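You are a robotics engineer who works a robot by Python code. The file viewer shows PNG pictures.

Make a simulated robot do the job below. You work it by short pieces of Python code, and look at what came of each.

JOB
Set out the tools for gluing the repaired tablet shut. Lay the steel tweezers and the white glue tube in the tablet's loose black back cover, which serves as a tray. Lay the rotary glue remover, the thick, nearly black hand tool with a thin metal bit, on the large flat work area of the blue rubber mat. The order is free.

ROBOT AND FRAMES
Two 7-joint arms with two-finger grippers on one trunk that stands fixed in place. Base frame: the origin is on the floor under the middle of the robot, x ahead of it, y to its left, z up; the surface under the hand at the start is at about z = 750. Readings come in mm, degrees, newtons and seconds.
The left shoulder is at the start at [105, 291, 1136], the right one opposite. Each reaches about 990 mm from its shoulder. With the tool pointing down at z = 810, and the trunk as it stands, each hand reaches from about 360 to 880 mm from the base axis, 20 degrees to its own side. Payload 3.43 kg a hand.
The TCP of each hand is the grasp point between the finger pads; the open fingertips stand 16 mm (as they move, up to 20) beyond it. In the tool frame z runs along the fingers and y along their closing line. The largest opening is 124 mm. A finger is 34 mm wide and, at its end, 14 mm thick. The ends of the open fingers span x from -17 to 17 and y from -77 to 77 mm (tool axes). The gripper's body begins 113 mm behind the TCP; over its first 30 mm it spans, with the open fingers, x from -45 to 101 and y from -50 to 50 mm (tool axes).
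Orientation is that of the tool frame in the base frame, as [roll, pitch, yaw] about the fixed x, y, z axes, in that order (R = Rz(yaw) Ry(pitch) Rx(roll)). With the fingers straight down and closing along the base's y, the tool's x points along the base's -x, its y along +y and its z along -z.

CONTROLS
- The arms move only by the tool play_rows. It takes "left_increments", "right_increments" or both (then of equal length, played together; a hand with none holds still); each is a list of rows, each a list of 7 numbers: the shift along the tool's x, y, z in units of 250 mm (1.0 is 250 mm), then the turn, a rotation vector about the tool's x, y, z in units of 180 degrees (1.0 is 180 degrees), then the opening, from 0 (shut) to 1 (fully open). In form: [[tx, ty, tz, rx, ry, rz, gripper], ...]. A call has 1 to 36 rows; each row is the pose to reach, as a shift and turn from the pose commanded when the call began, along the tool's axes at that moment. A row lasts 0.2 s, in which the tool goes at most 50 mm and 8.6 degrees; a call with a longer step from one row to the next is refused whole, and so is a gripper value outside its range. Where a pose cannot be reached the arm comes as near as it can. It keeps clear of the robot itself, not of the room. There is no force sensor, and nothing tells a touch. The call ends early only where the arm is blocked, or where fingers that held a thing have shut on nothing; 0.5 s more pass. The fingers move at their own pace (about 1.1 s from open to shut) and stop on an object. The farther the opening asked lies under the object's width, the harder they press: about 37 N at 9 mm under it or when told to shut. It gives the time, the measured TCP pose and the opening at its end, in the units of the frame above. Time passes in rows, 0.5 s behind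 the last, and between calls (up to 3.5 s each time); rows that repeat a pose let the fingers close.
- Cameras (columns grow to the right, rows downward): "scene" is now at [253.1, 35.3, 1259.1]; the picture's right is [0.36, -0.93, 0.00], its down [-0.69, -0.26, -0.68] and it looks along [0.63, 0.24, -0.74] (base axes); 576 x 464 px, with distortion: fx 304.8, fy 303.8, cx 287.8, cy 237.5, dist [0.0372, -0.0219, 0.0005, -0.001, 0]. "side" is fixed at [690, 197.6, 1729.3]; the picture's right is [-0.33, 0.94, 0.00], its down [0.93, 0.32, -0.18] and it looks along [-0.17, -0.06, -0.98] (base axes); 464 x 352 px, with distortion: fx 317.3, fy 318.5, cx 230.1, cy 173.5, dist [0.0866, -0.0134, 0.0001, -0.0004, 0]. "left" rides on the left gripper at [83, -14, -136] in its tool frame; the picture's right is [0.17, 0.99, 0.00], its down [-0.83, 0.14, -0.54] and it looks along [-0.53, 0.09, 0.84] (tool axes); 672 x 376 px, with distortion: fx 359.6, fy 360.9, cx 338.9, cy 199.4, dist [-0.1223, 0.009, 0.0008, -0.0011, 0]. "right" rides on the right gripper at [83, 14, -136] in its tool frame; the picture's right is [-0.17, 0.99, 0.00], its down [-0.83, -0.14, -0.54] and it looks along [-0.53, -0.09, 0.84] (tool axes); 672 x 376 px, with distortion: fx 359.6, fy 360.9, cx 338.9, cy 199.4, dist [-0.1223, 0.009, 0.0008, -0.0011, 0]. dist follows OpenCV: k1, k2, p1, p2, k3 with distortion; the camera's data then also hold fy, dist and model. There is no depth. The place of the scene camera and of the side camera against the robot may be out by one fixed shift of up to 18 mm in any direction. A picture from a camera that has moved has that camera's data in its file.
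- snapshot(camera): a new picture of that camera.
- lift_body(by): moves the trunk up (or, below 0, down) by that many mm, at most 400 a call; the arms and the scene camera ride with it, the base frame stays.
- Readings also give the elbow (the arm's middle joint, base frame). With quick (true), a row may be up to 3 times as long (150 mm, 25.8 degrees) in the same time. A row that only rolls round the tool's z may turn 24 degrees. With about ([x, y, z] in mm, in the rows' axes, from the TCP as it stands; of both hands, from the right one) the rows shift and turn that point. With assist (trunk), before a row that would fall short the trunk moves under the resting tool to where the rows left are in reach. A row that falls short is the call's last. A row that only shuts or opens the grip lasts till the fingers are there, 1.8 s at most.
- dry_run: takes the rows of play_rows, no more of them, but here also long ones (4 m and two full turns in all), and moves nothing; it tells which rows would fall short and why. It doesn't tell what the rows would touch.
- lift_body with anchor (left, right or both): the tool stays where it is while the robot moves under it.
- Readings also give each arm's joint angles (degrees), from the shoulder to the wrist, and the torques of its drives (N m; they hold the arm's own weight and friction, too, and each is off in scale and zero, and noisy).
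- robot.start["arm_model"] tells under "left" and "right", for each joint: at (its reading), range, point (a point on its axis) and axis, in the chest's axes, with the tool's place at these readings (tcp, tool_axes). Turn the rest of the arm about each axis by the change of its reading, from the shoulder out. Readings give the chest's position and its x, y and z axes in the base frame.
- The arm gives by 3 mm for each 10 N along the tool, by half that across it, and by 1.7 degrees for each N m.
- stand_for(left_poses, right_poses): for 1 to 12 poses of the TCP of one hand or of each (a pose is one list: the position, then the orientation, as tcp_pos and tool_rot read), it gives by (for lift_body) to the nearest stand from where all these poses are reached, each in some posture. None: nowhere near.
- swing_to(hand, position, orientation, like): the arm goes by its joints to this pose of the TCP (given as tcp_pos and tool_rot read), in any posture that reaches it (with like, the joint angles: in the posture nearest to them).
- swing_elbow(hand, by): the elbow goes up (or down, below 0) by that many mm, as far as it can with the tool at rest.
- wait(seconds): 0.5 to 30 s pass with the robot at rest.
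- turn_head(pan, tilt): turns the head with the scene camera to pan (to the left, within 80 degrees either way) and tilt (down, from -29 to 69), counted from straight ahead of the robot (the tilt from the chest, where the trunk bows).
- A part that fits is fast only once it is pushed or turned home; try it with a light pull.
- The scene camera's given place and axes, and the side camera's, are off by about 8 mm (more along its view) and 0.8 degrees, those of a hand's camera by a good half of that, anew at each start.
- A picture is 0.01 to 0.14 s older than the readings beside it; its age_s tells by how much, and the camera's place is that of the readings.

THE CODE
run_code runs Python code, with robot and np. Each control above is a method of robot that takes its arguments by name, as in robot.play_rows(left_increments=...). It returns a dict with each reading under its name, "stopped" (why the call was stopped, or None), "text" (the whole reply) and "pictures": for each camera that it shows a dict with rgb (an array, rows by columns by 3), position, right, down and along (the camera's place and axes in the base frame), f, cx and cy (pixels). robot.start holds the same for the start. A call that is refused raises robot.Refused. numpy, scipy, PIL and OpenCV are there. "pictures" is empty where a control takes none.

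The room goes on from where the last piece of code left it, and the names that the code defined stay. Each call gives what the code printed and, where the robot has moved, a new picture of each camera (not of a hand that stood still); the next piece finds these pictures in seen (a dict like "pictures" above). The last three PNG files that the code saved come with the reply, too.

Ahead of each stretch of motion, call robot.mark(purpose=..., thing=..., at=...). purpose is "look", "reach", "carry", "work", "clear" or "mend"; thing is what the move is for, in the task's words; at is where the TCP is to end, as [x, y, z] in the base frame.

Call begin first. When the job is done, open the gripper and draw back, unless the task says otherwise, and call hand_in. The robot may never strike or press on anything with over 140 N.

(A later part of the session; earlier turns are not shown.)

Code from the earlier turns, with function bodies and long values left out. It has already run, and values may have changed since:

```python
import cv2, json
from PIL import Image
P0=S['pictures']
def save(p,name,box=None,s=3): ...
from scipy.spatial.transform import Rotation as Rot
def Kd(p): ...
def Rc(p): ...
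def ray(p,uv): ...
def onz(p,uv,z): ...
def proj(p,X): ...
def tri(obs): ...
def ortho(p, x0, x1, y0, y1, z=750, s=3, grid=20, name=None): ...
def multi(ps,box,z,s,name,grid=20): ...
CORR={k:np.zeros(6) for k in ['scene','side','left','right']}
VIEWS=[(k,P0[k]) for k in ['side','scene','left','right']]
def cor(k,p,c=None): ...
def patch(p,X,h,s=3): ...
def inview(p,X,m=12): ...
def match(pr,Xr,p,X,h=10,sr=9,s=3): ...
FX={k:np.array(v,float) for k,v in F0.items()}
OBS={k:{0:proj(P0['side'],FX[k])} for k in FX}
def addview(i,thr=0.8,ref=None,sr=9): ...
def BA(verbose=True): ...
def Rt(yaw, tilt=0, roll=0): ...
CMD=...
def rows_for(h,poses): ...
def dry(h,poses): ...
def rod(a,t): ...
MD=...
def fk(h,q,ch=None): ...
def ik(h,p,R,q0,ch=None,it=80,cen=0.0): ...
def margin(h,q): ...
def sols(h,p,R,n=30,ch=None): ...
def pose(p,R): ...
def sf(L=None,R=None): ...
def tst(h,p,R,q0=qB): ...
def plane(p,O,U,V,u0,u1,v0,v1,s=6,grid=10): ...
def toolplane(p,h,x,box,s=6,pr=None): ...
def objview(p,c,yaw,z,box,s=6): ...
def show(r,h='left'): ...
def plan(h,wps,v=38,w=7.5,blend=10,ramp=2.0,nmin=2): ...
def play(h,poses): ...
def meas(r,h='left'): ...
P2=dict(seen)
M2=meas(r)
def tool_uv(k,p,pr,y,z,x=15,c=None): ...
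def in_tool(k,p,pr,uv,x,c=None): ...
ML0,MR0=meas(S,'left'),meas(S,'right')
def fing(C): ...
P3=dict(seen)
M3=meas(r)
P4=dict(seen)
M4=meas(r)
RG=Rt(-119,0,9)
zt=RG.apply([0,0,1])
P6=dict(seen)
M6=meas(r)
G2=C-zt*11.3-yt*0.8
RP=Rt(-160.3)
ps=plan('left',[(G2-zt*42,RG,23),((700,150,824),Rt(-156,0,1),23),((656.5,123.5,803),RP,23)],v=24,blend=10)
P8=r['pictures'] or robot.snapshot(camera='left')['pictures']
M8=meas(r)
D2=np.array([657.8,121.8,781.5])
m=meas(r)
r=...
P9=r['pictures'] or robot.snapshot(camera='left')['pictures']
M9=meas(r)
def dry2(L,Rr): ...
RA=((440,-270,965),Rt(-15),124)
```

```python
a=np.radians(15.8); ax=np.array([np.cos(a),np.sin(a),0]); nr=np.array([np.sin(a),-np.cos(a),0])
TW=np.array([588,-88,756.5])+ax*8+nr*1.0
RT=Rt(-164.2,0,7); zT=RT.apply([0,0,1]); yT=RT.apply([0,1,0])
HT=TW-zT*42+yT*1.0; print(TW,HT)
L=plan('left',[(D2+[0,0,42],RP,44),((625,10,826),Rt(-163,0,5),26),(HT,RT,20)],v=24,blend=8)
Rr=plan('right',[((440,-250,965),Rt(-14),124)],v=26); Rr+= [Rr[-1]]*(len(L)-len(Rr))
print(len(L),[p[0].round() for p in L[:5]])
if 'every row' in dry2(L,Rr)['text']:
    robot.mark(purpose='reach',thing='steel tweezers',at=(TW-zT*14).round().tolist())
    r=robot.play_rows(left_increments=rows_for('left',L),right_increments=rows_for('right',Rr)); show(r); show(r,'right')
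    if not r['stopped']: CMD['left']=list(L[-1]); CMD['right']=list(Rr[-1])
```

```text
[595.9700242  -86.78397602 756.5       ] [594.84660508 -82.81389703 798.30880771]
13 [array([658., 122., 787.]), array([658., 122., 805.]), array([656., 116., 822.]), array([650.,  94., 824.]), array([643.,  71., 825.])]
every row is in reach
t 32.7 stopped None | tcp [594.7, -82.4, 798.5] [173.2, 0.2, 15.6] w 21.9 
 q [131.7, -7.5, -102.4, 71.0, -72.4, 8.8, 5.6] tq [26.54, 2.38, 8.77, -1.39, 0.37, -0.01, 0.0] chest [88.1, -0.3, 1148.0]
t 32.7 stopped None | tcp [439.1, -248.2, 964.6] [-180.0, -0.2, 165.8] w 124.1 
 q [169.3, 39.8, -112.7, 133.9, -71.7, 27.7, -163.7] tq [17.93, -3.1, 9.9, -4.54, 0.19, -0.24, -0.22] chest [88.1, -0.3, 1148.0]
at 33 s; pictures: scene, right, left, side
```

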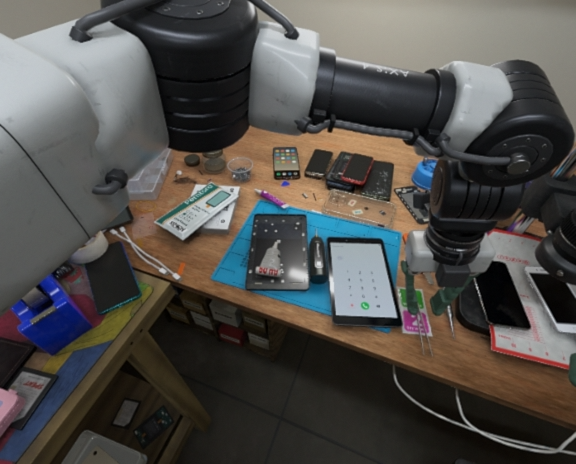

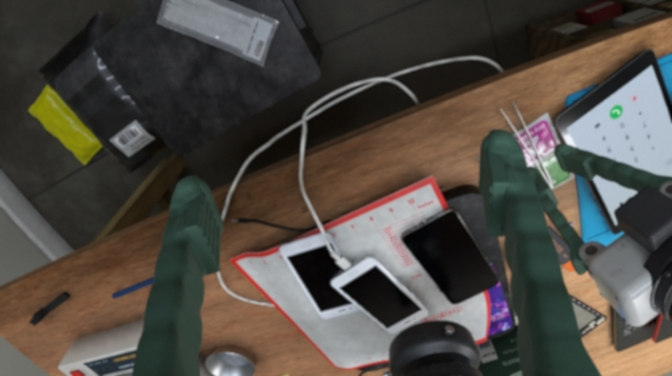

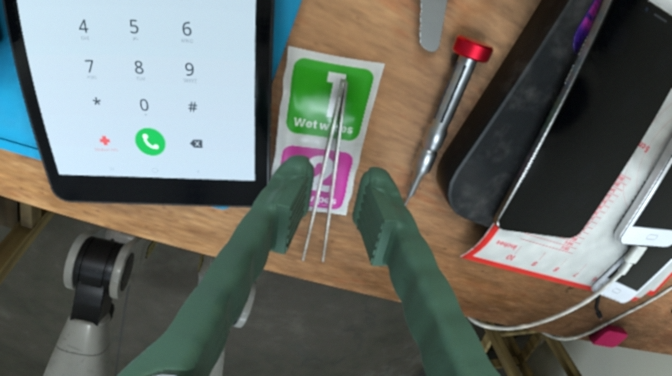

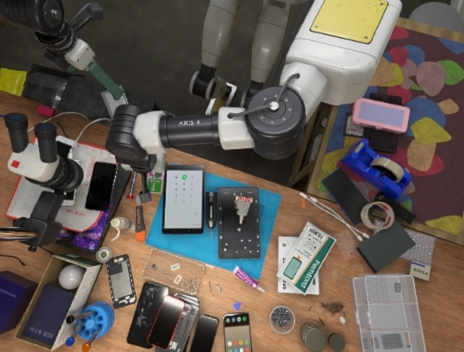

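```python
P10=dict(seen); M10=meas(r)
for n,X in {'w4':(640,-40,752),'k8':(613,17,760),'k9':(620,-6,760),'del':(585,-17,760)}.items():
    FX[n]=np.array(X,float); OBS[n]={3:proj(cor(*VIEWS[3]),FX[n])}
    uv,s_=match(cor(*VIEWS[3]),FX[n],cor(*VIEWS[1]),FX[n])
    if s_>.85: OBS[n][1]=uv
del FX['w4'],OBS['w4']
for k in('left','right','scene'):
    VIEWS.append((k,P10[k])); addview(len(VIEWS)-1,0.9,sr=5)
    for n in('c6','c8','c7','c3','c4','c5','s1'): OBS[n].pop(len(VIEWS)-1,None)
BA(False); print(fing(CORR).round(1),{n:FX[n].round(1) for n in('or','c1','s3','call','w1','w2','w3')})
for i in(10,11,12): print(i,{n:(proj(cor(*VIEWS[i]),FX[n])-OBS[n][i]).round(1).tolist() for n in('s3','s4','call','star','w1','w2','w3','del') if i in OBS[n]})
Image.fromarray(np.hstack([toolplane(cor(k,P10[k]),'left',x,(-40,40,-40,35),7,M10) for k,x in(('left',15),('scene',-15),('right',-15))])).save('a.png')
Image.fromarray(np.hstack([objview(cor(*VIEWS[10]),TW[:2],15.8,z,(-50,50,-70,80),6) for z in(752.5,760)])).save('b.png')
Image.fromarray(np.hstack([toolplane(cor('left',p['left']),'left',15,(-45,45,-40,35),6,m) for p,m in((P2,M2),(P9,M9),(P10,M10))])).save('c.png')
```

```text
10 left [('call', 0.97), ('star', 0.98), ('s3', 0.91), ('s4', 0.99), ('w1', 0.99), ('w2', 0.95), ('w3', 0.91), ('k8', 0.95), ('k9', 0.95), ('del', 0.97)]
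11 right [('call', 0.99), ('star', 0.99), ('s3', 0.92), ('s4', 1.0), ('k8', 0.99), ('del', 1.0)]
12 scene [('c2', 1.0), ('c3', 1.0), ('c4', 0.93), ('c7', 0.94), ('c8', 0.93), ('c10', 0.99), ('c11', 1.0), ('c12', 1.0), ('c13', 1.0), ('c14', 0.98), ('m1', 1.0), ('m2', 1.0), ('m3', 1.0), ('or', 1.0), ('wh', 1.0), ('call', 1.0), ('star', 0.99), ('s1', 0.99), ('s2', 1.0), ('s3', 1.0), ('s4', 1.0), ('w1', 0.98), ('w2', 0.92), ('w3', 0.98), ('card1', 0.99), ('card2', 0.99), ('g1', 0.98), ('pem', 1.0), ('pem2', 1.0), ('usb', 1.0), ('k8', 0.99), ('k9', 0.99), ('del', 1.0)]
scene [-4.01 -2.57  7.37  0.22 -0.38  0.26] [1.34 1.43 1.11 0.11 0.12 0.07]
side [ 0.28  1.9  13.62 -0.09  0.02 -0.06] [4.87 4.98 1.92 0.3  0.28 0.11]
left [  2.13  -5.34 -10.29   0.23  -0.25   0.34] [0.27 0.72 1.12 0.06 0.05 0.05]
right [-1.52 -2.65  3.76 -0.   -0.2  -0.08] [0.49 0.77 1.18 0.1  0.09 0.07]
[ 0.5  0.2  3.2  0.8  0.6  1.   1.1  0.4 -0.4  1. ] {'or': array([541.2, 375.6, 751.1]), 'c1': array([669.1, 216.7, 755.2]), 's3': array([571.7, -50.4, 760.1]), 'call': array([574.6,   6.5, 760.5]), 'w1': array([653.4, -85.3, 752.1]), 'w2': array([603.5, -57.6, 752.8]), 'w3': array([ 561.9, -107.5,  752. ])}
10 {'s3': [0.2, 0.4], 's4': [-0.5, 0.5], 'call': [-0.3, 0.3], 'star': [-0.3, 0.2], 'w1': [0.0, 0.4], 'w2': [-0.2, 0.3], 'w3': [0.2, 0.4], 'del': [-0.2, 0.4]}
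11 {'s3': [3.9, -3.4], 's4': [-0.3, 0.8], 'call': [-0.3, 0.7], 'star': [-0.3, 0.7], 'del': [-0.3, 0.8]}
12 {'s3': [0.1, -0.2], 's4': [0.0, 0.0], 'call': [0.1, -0.1], 'star': [0.0, -0.0], 'w1': [-0.1, -0.0], 'w2': [0.4, 0.0], 'w3': [-0.5, -0.1], 'del': [-0.0, 0.0]}
at 33 s; pictures: a.png, b.png, c.png
```

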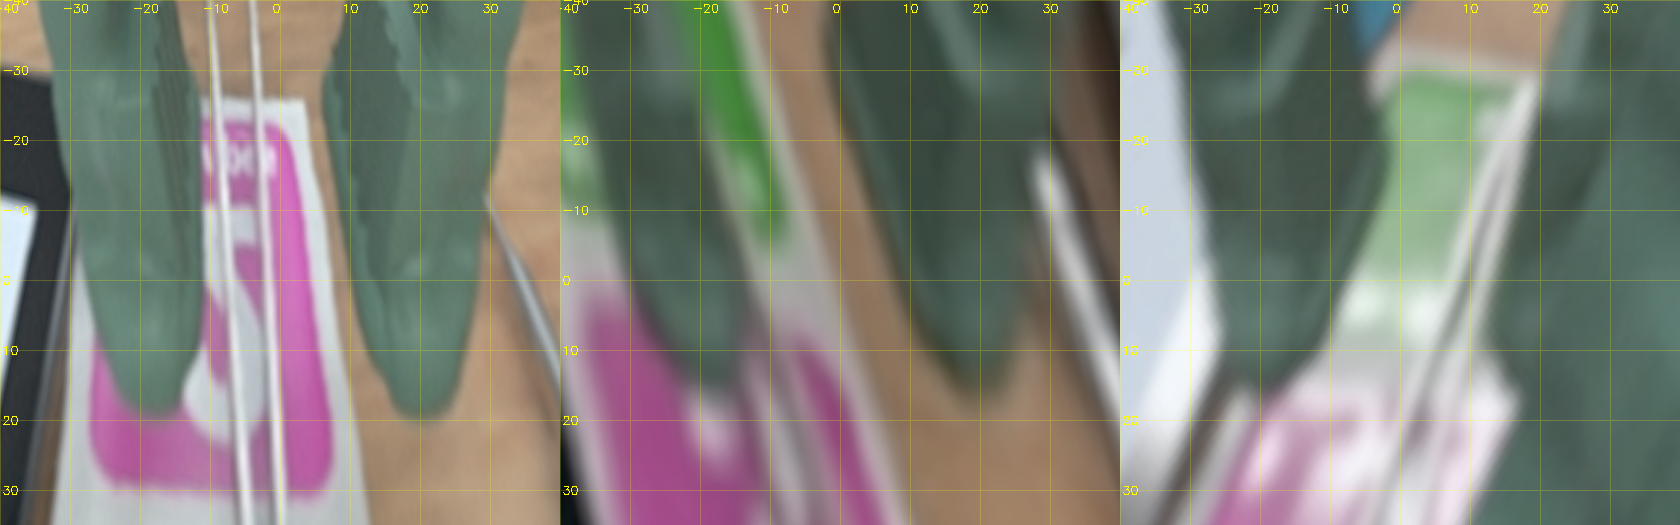

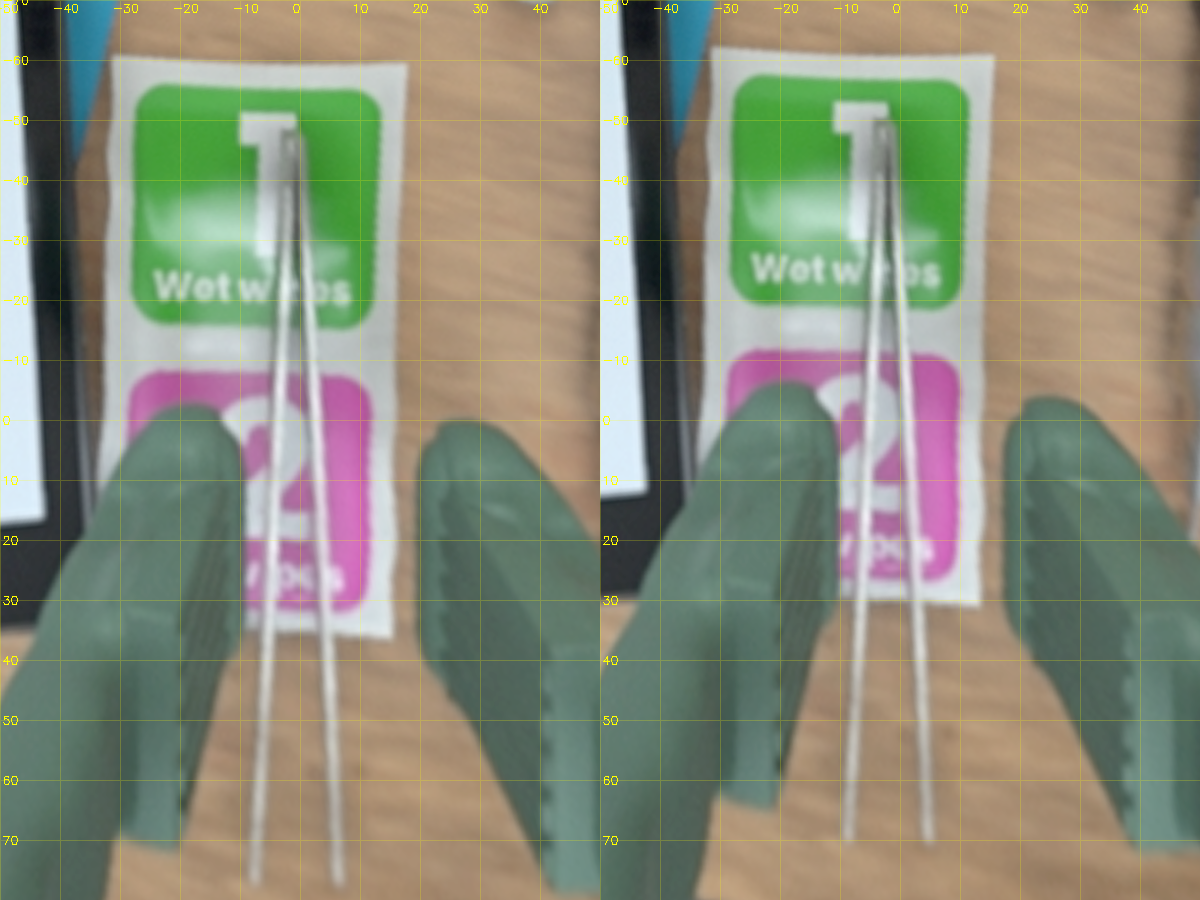

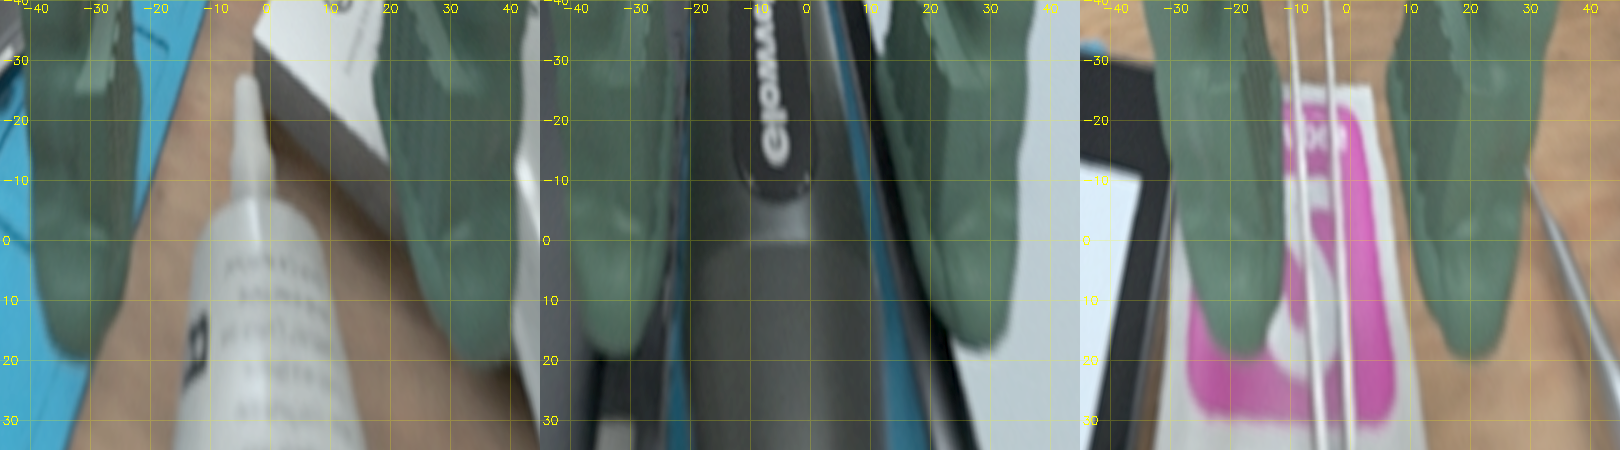

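```python
def tw_goal(ro,ztip=752.8):
    R=Rt(-164.0,0,ro); P=TW+nr*(-2.0)-R.apply([0,1.0,12]); P[2]=ztip-R.apply([0,-17,19])[2]
    return P+(CMD['left'][0]-M10[0])*[1,1,0],R
for ro in(6,5,4,3,2):
    P,R=tw_goal(ro); print(ro,P.round(1)); dry('left',plan('left',[(P,R,20)],v=12,w=1.5))
```

```text
6 [595.  -83.1 773.5]
every row is in reach
5 [595.  -83.3 773.2]
every row is in reach
4 [595.1 -83.5 772.9]
every row is in reach
3 [595.1 -83.7 772.7]
left hand would fall short: row 4, 5 (row 4: the arm would meet the robot's body; short by 5.0 mm and 1.0 degrees; the last pose is in reach with the trunk moved by -100.0 mm; with assist the robot looks for a place from which the rows are in reach)
2 [595.2 -83.9 772.4]
left hand would fall short: row 4, 5, 6 (row 4: the arm would meet the robot's body; short by 7.0 mm and 1.0 degrees; the last pose is in reach with the trunk moved by -150.0 mm; with assist the robot looks for a place from which the rows are in reach)
at 33 s; pictures: scene, side
```

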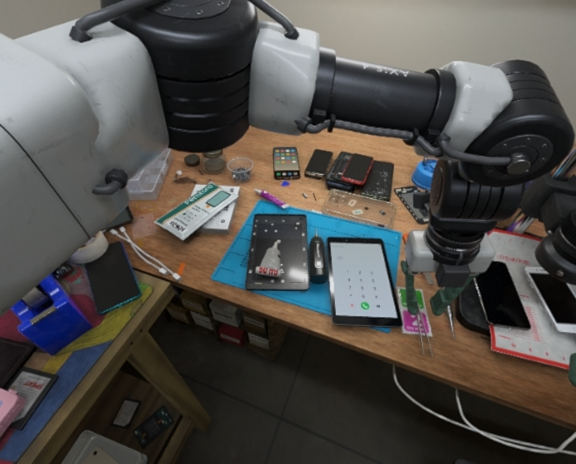

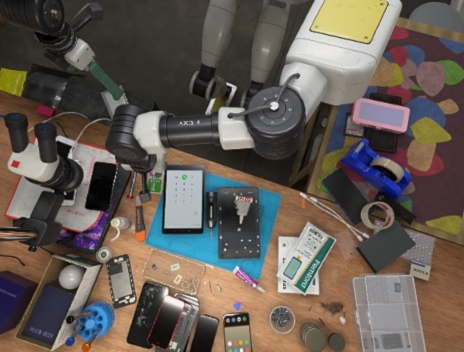

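```python
GT,RT5=tw_goal(5,752.6)
robot.mark(purpose='reach',thing='steel tweezers',at=GT.round().tolist())
r=play('left',plan('left',[(GT,RT5,20)],v=11,w=1.5))
P11=r['pictures'] or robot.snapshot(camera='left')['pictures']; M11=meas(r); print(GT)
save(P11['left'],'b.png',(230,40,450,330),4)
```

```text
t 34.4 stopped None | tcp [594.1, -83.6, 773.4] [174.9, 0.0, 16.0] w 21.9 
 q [124.7, -9.1, -95.7, 64.8, -79.4, 1.0, 0.1] tq [27.14, 0.64, 8.14, -0.65, 0.2, -0.02, 0.1] chest [88.1, -0.5, 1148.1]
[595.00919977 -83.31047953 773.00934689]
at 34 s; pictures: scene, left, side, b.png
```

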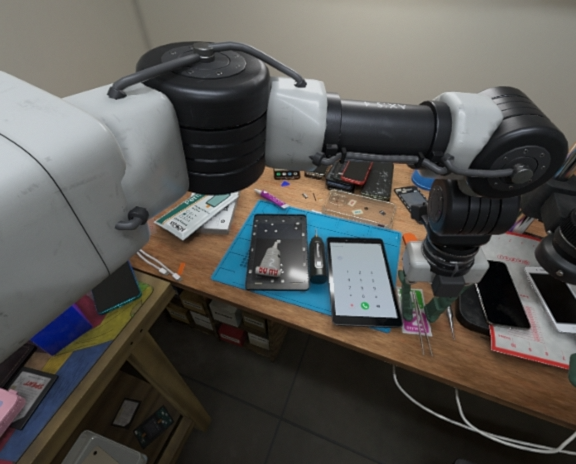

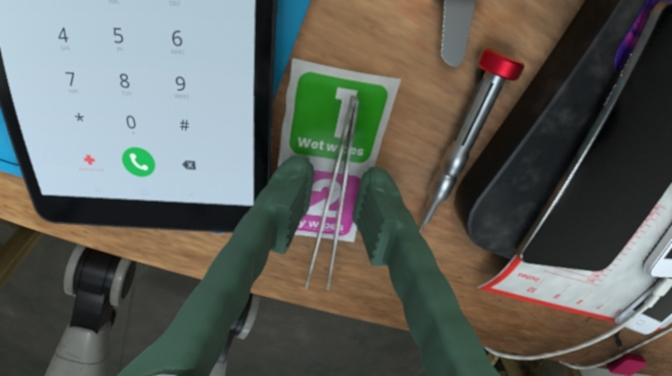

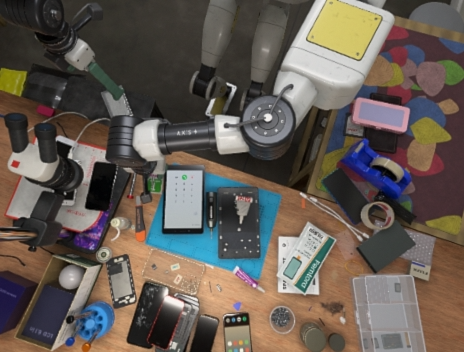

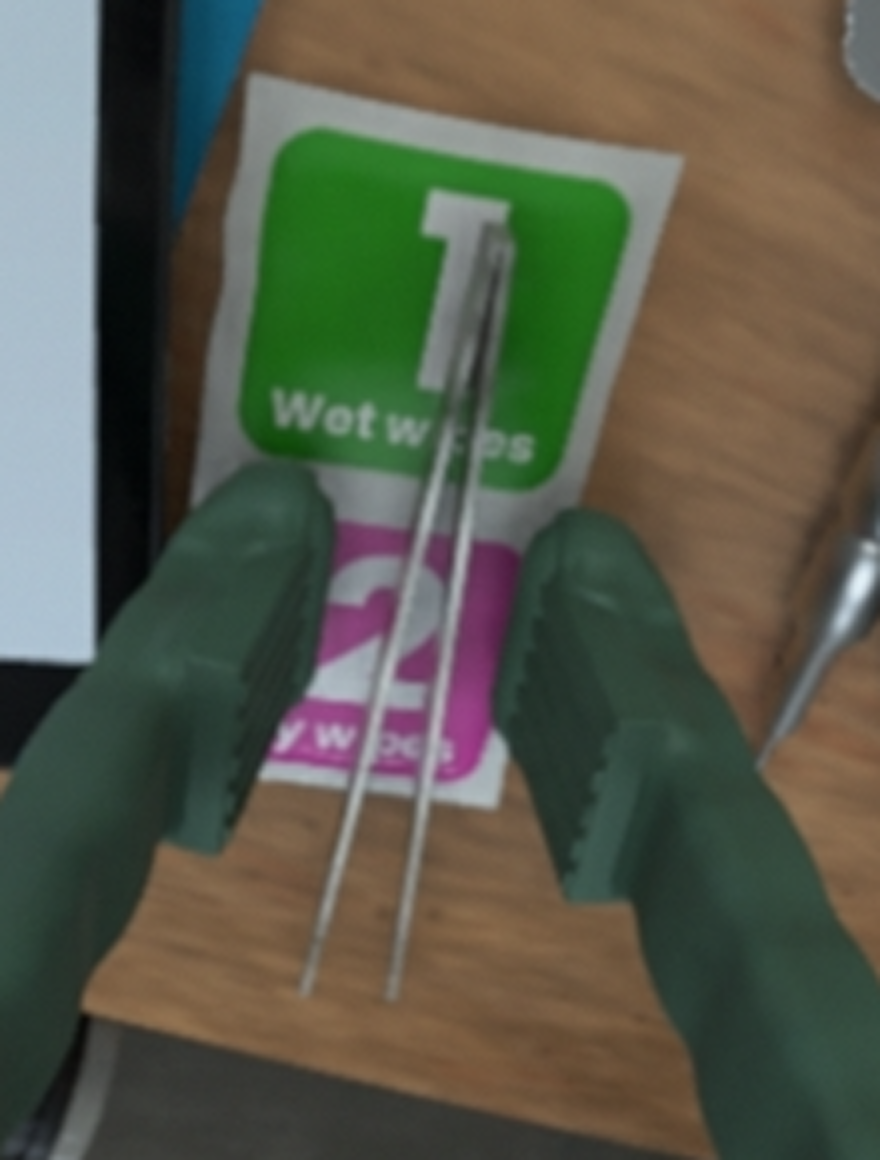

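```python
GT2=GT+[0,0,-1.7]
r=play('left',[(GT2,RT5,0),(GT2,RT5,0),(GT2,RT5,0)])
P12=r['pictures'] or robot.snapshot(camera='left')['pictures']; M12=meas(r)
save(P12['left'],'b.png',(230,40,450,330),4)
```

```text
t 35.1 stopped None | tcp [595.0, -84.3, 773.2] [174.9, 0.1, 16.0] w 0.1 
 q [124.8, -9.1, -95.6, 64.7, -79.3, 1.0, 0.0] tq [25.56, 1.47, 7.72, -0.44, -0.01, 0.18, -0.02] chest [87.9, -0.3, 1148.1]
at 35 s; pictures: scene, left, side, b.png
```

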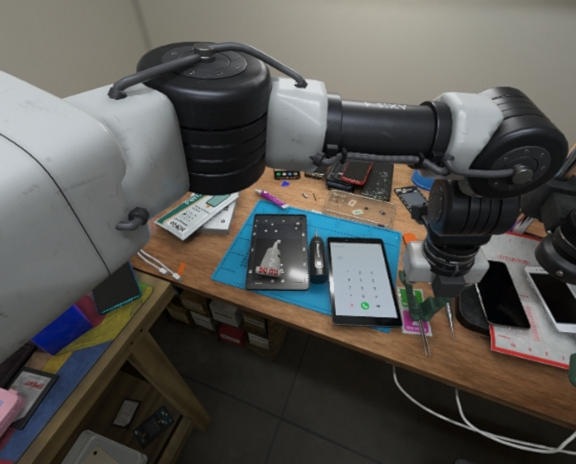

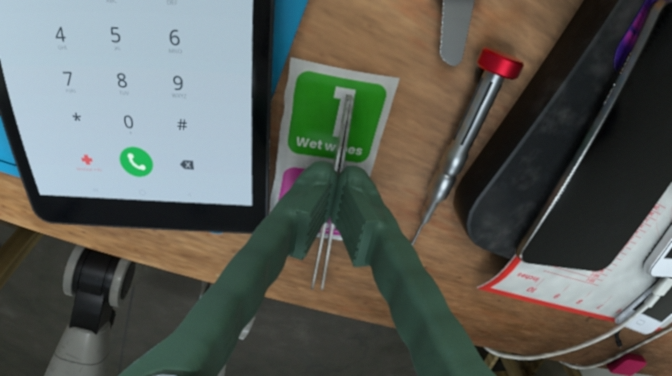

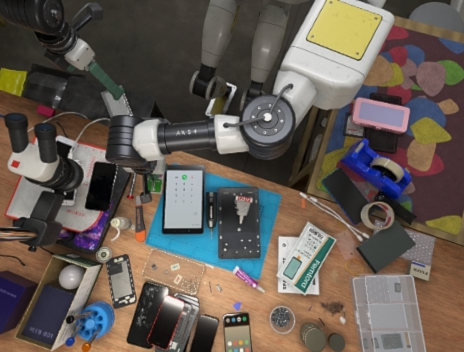

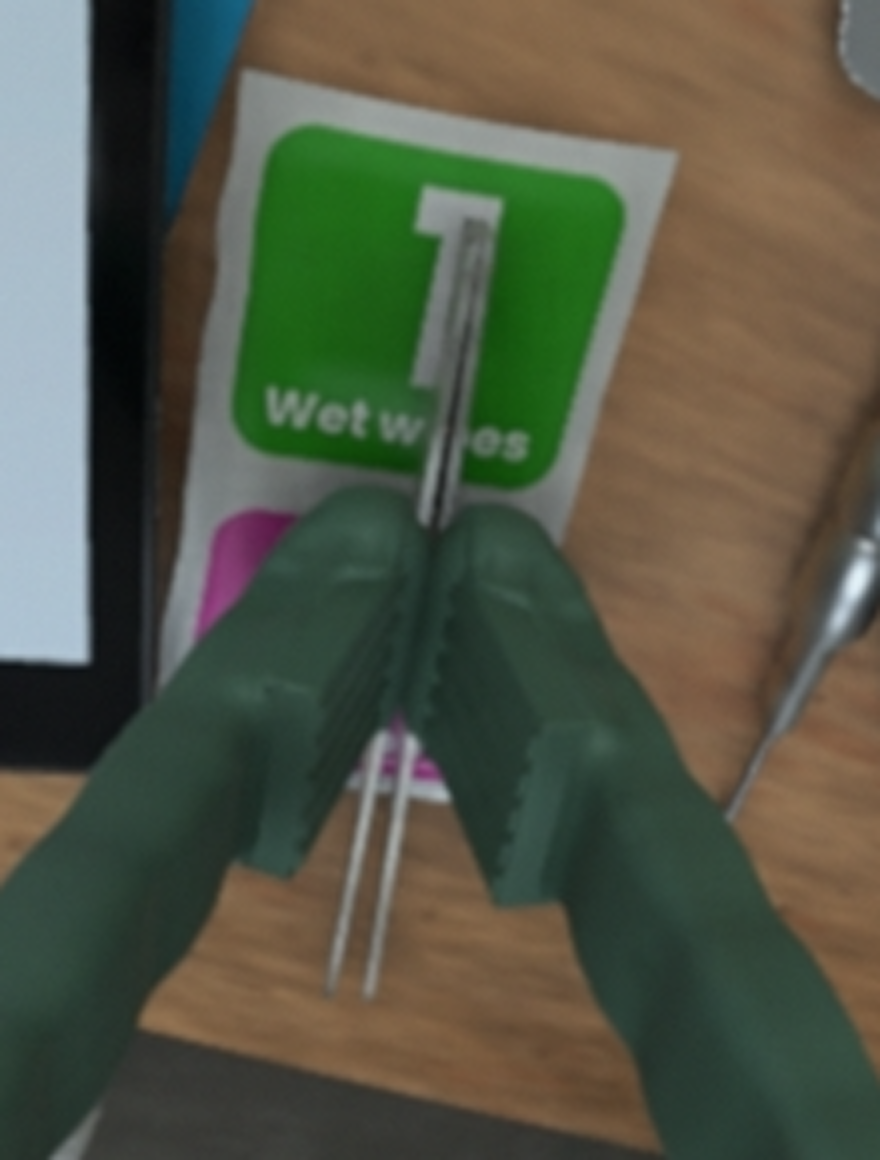

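```python
P12=dict(seen)
# fixed camera-in-tool (free of reading noise)
def camtool(p,pr):
    q=cor('left',p); return pr[1].inv().apply(q['position']-pr[0]), pr[1].inv().apply(Rc(q))
cts=[camtool(p['left'],m) for p,m in((P0,ML0),(P2,M2),(P3,M3),(P4,M4),(P6,M6),(P8,M8),(P9,M9),(P10,M10),(P11,M11),(P12,M12))]
print(np.array([c[0] for c in cts]).round(1))
co=np.mean([c[0] for c in cts],0); cr=np.mean([c[1] for c in cts],0)
def intool(p): q=dict(p); q['position']=co; q['right'],q['down'],q['along']=cr; return q
I0=(np.zeros(3),Rot.identity())
Image.fromarray(np.hstack([toolplane(intool(p['left']),'left',15,(-40,40,-35,30),7,I0) for p in(P2,P11,P12)])).save('a.png')
pr_=robot.snapshot(camera='right')['pictures']['right']
Image.fromarray(np.hstack([toolplane(cor(k,p),'left',x,(-40,40,-40,45),7,M12) for k,p,x in(('scene',P12['scene'],-15),('right',pr_,-15))])).save('b.png')
save(pr_,'c.png',(480,80,620,220),7)
```

```text
[[  94.5  -13.1 -141. ]
 [  93.6  -12.7 -139.8]
 [  94.3  -13.1 -140.9]
 [  93.6  -13.4 -140.1]
 [  95.1  -15.3 -140.6]
 [  93.3  -15.4 -141.2]
 [  93.3  -15.6 -139.8]
 [  93.8  -13.7 -139.8]
 [  94.1  -14.  -140.7]
 [  94.1  -16.2 -140.9]]
at 35 s; pictures: a.png, b.png, c.png
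```

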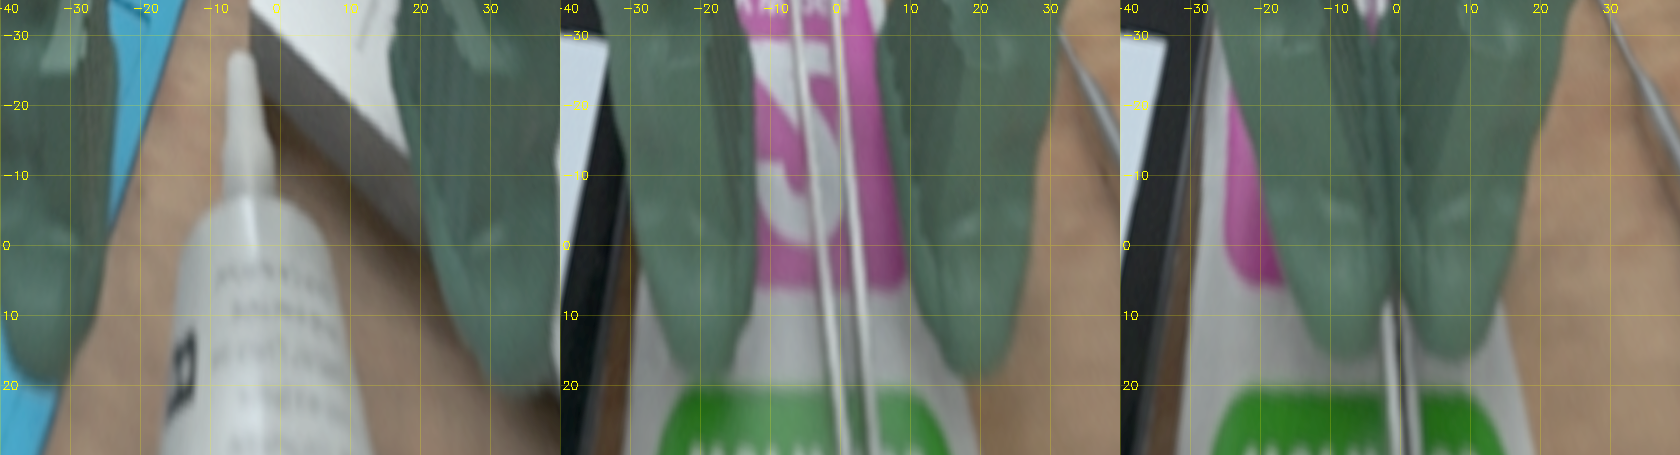

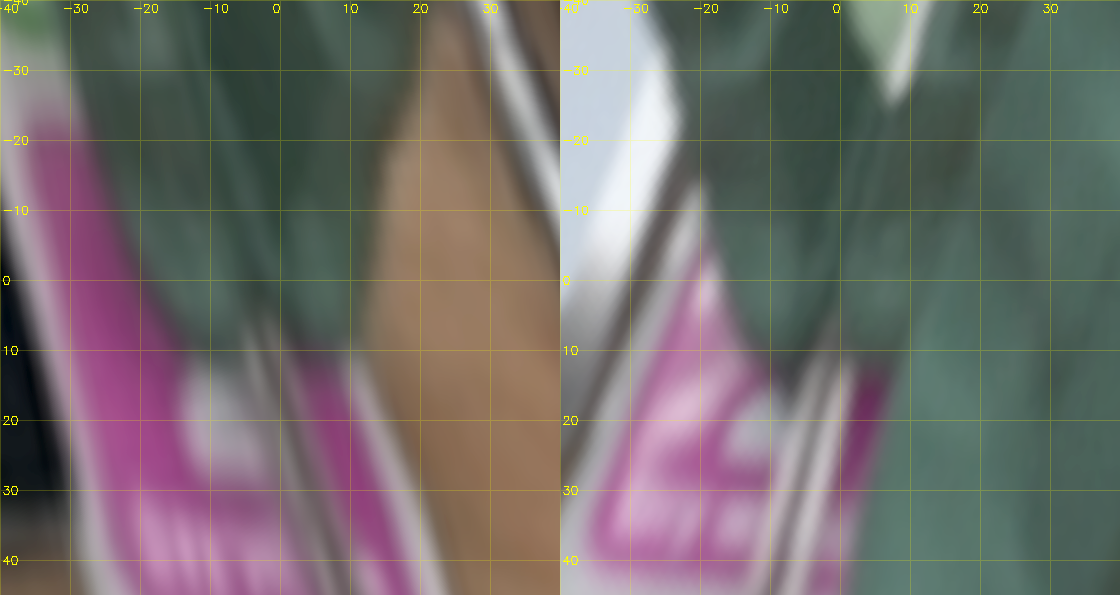

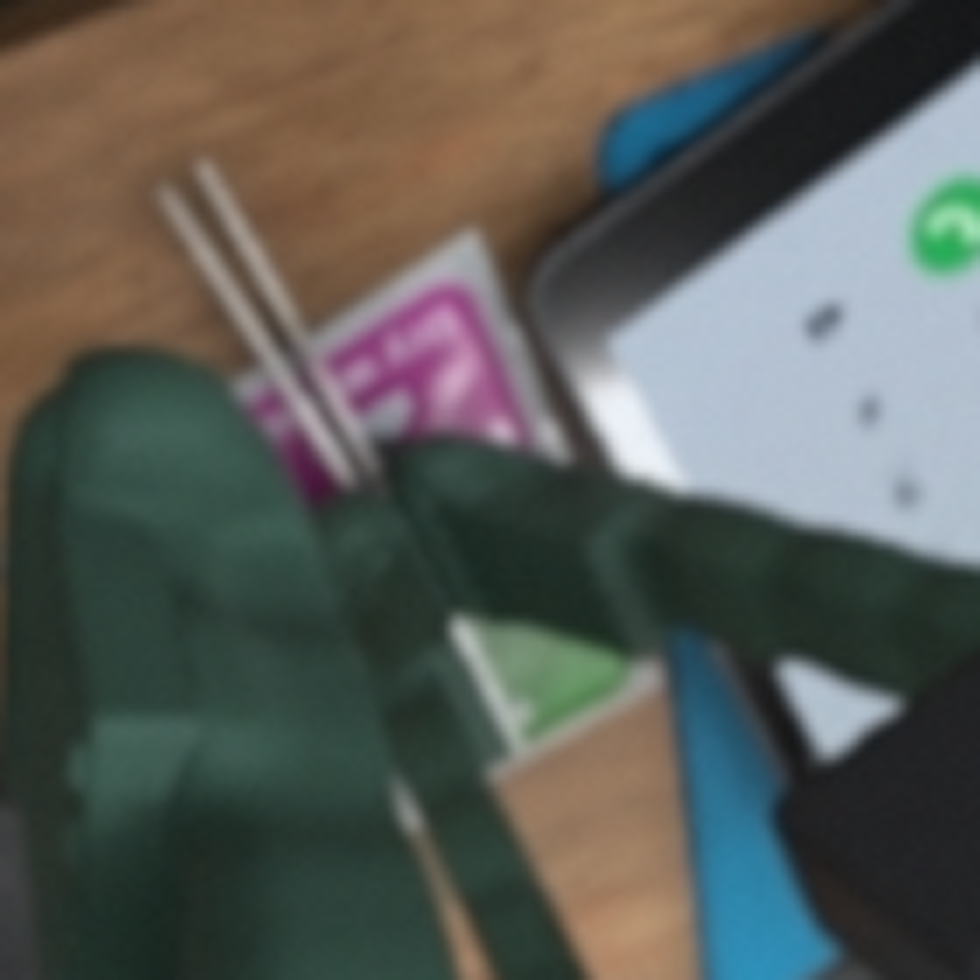

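```python
GT3=np.array([GT[0],GT[1]-0.4,767.6])
robot.mark(purpose='mend',thing='steel tweezers',at=GT3.round().tolist())
r=play('left',[(GT2,RT5,7),(GT3,RT5,7),(GT3,RT5,7),(GT3,RT5,0)])
P13=r['pictures'] or robot.snapshot(camera='left')['pictures']; M13=meas(r)
save(P13['left'],'b.png',(230,40,450,330),4)
```

```text
t 36.7 stopped None | tcp [594.6, -84.2, 773.5] [175.1, -0.2, 16.0] w 0.1 
 q [123.7, -9.4, -94.0, 63.7, -80.8, -0.8, -0.8] tq [19.69, -1.25, 4.22, -0.84, 0.59, 0.03, -0.01] chest [86.9, 0.4, 1148.9]
at 37 s; pictures: scene, side, b.png
```

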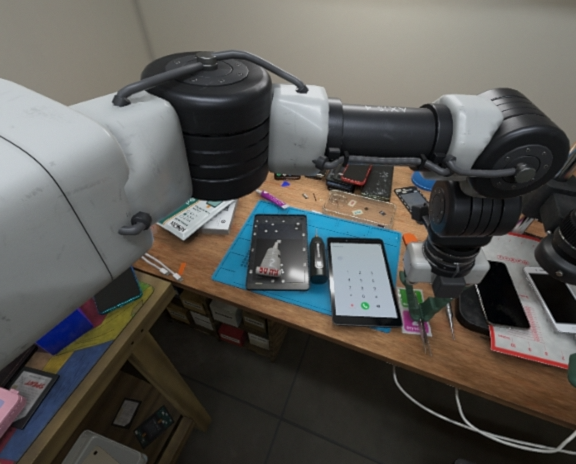

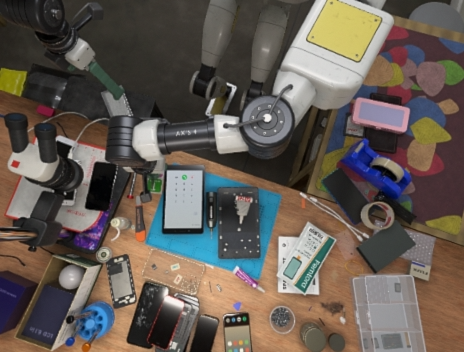

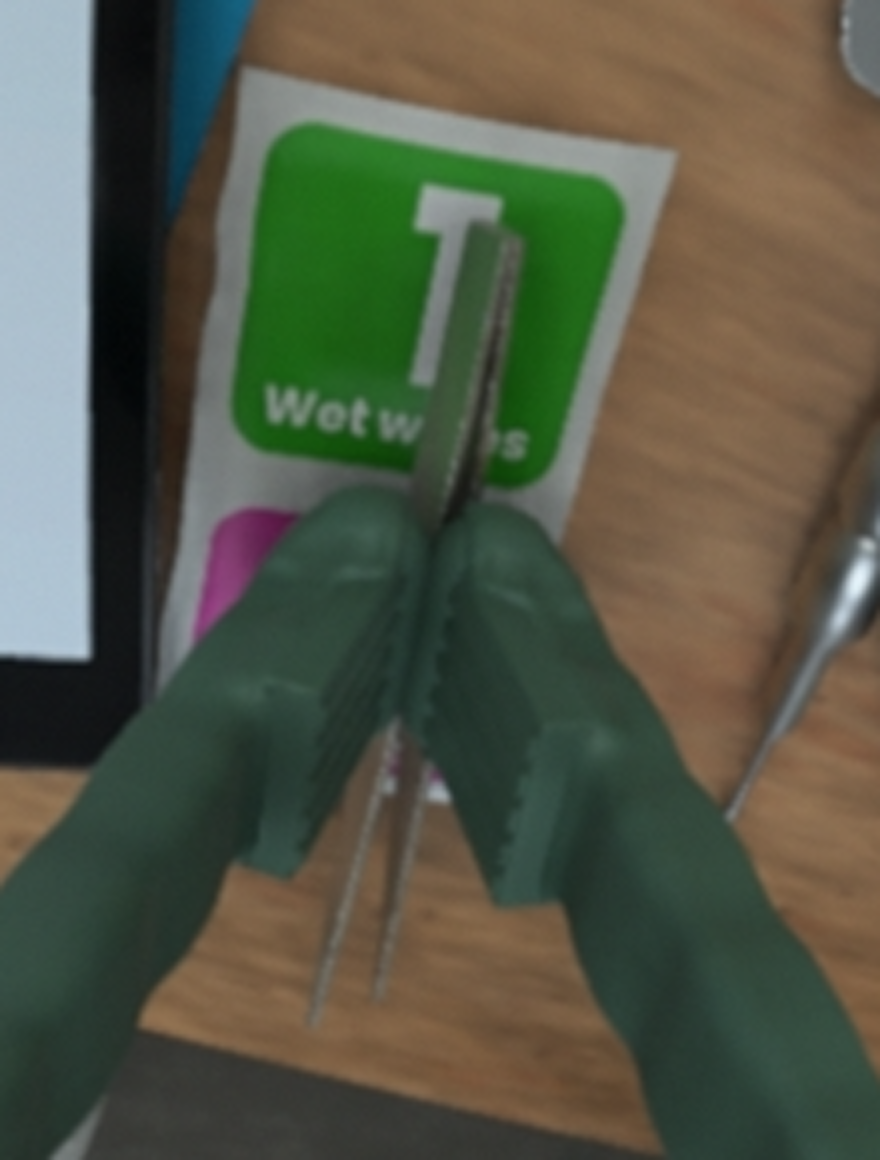

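```python
q=r['left_joint angles']; P,T,pts,axs=fk('left',q); print(P)
tip=P+T[:,2]*15
J=np.cross(axs,tip-pts)/1000
dt=np.array(r['left_joint torques'])-np.array([27.14,0.64,8.14,-0.65,0.2,-0.02,0.1])
F=np.linalg.lstsq(J,-dt,rcond=None)[0]; print('F',F.round(1),(J@F+dt).round(2),J.round(2))
P13=dict(left=P13['left'],scene=seen['scene'],right=robot.snapshot(camera='right')['pictures']['right'])
def crop(p,box,s): return cv2.resize(np.ascontiguousarray(p['rgb'][box[1]:box[3],box[0]:box[2]]),None,fx=s,fy=s,interpolation=cv2.INTER_CUBIC)
Image.fromarray(np.hstack([crop(p,(490,90,590,190),7) for p in(pr_,P13['right'])])).save('a.png')
Image.fromarray(np.hstack([crop(p['scene'],(390,280,460,365),8) for p in(P11,P12,P13)])).save('b.png')
Image.fromarray(np.hstack([(255*(crop(p['left'],(290,140,380,305),6)/255.)**.6).astype(np.uint8) for p in(P11,P12,P13)])).save('c.png')
```

```text
[595.10822502 -82.8580606  773.65005742]
F [-0.6  3.5 16.1] [ 0.26 -0.63 -0.44 -0.44 -0.32 -0.07 -0.11] [[ 0.38  0.    0.49]
 [ 0.37  0.51 -0.02]
 [-0.05 -0.35  0.29]
 [-0.3  -0.13  0.  ]
 [ 0.1  -0.32  0.03]
 [-0.25 -0.08 -0.  ]
 [ 0.    0.   -0.  ]]
Traceback (most recent call last):
  File "code33", line 10, in <module>
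    Image.fromarray(np.hstack([crop(p['scene'],(390,280,460,365),8) for p in(P11,P12,P13)])).save('b.png')
                                    ~^^^^^^^^^
KeyError: 'scene'
at 37 s; pictures: a.png
```

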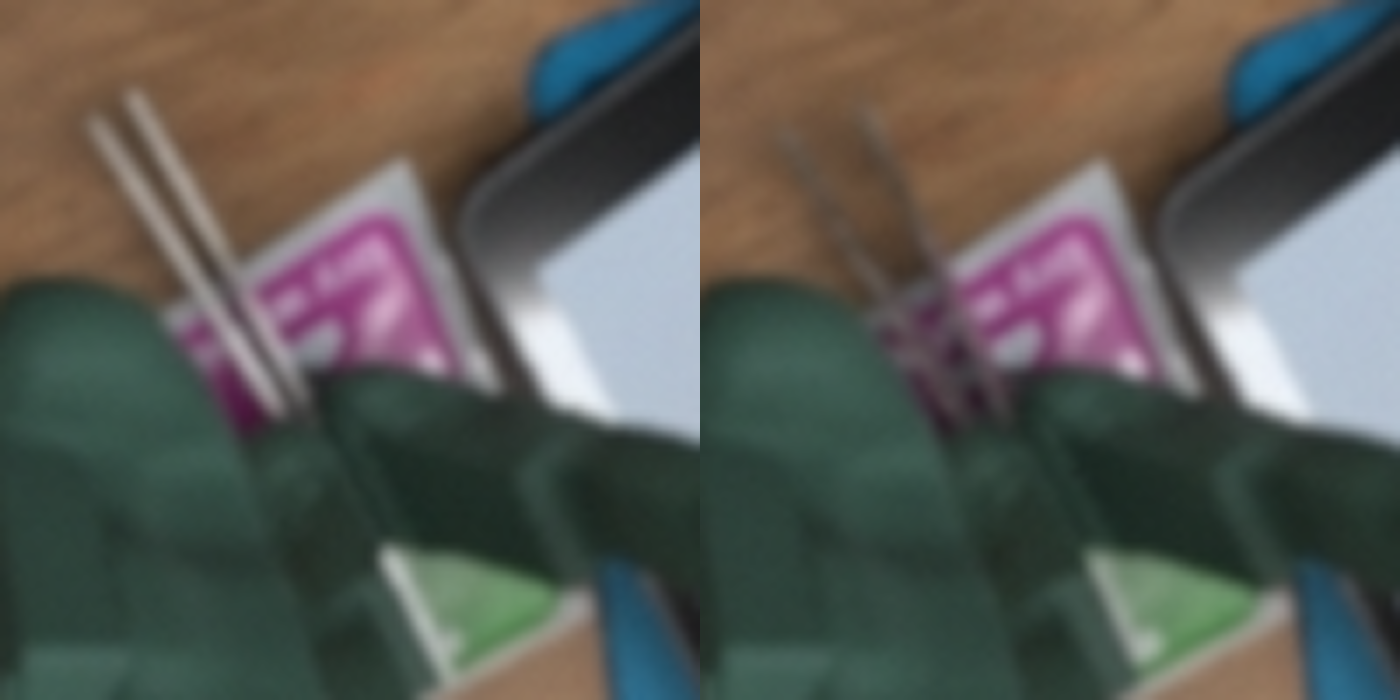

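```python
GT4=np.array([GT[0],GT[1]+0.3,777.5])
robot.mark(purpose='mend',thing='steel tweezers',at=GT4.round().tolist())
r=play('left',[((GT3+GT4)/2,RT5,0),(GT4,RT5,0)])
def snap(*ks): return {k:robot.snapshot(camera=k)['pictures'][k] for k in ks}
P14=snap('left','right','scene'); M14=meas(r)
Image.fromarray(np.hstack([(255*(crop(p['left'],(280,80,390,310),5)/255.)**.7).astype(np.uint8) for p in(P12,P13,P14)])).save('c.png')
Image.fromarray(np.hstack([crop(p,(490,90,590,190),7) for p in(P13['right'],P14['right'])])).save('a.png')
```

```text
t 37.6 stopped None | tcp [594.6, -84.1, 777.4] [175.1, -0.1, 15.9] w 0.1 
 q [125.1, -9.2, -95.2, 64.8, -80.1, 0.9, 0.3] tq [27.1, 1.09, 8.64, -1.01, 0.17, 0.13, -0.07] chest [88.3, -0.2, 1146.4]
at 38 s; pictures: scene, left, side, c.png, a.png
```

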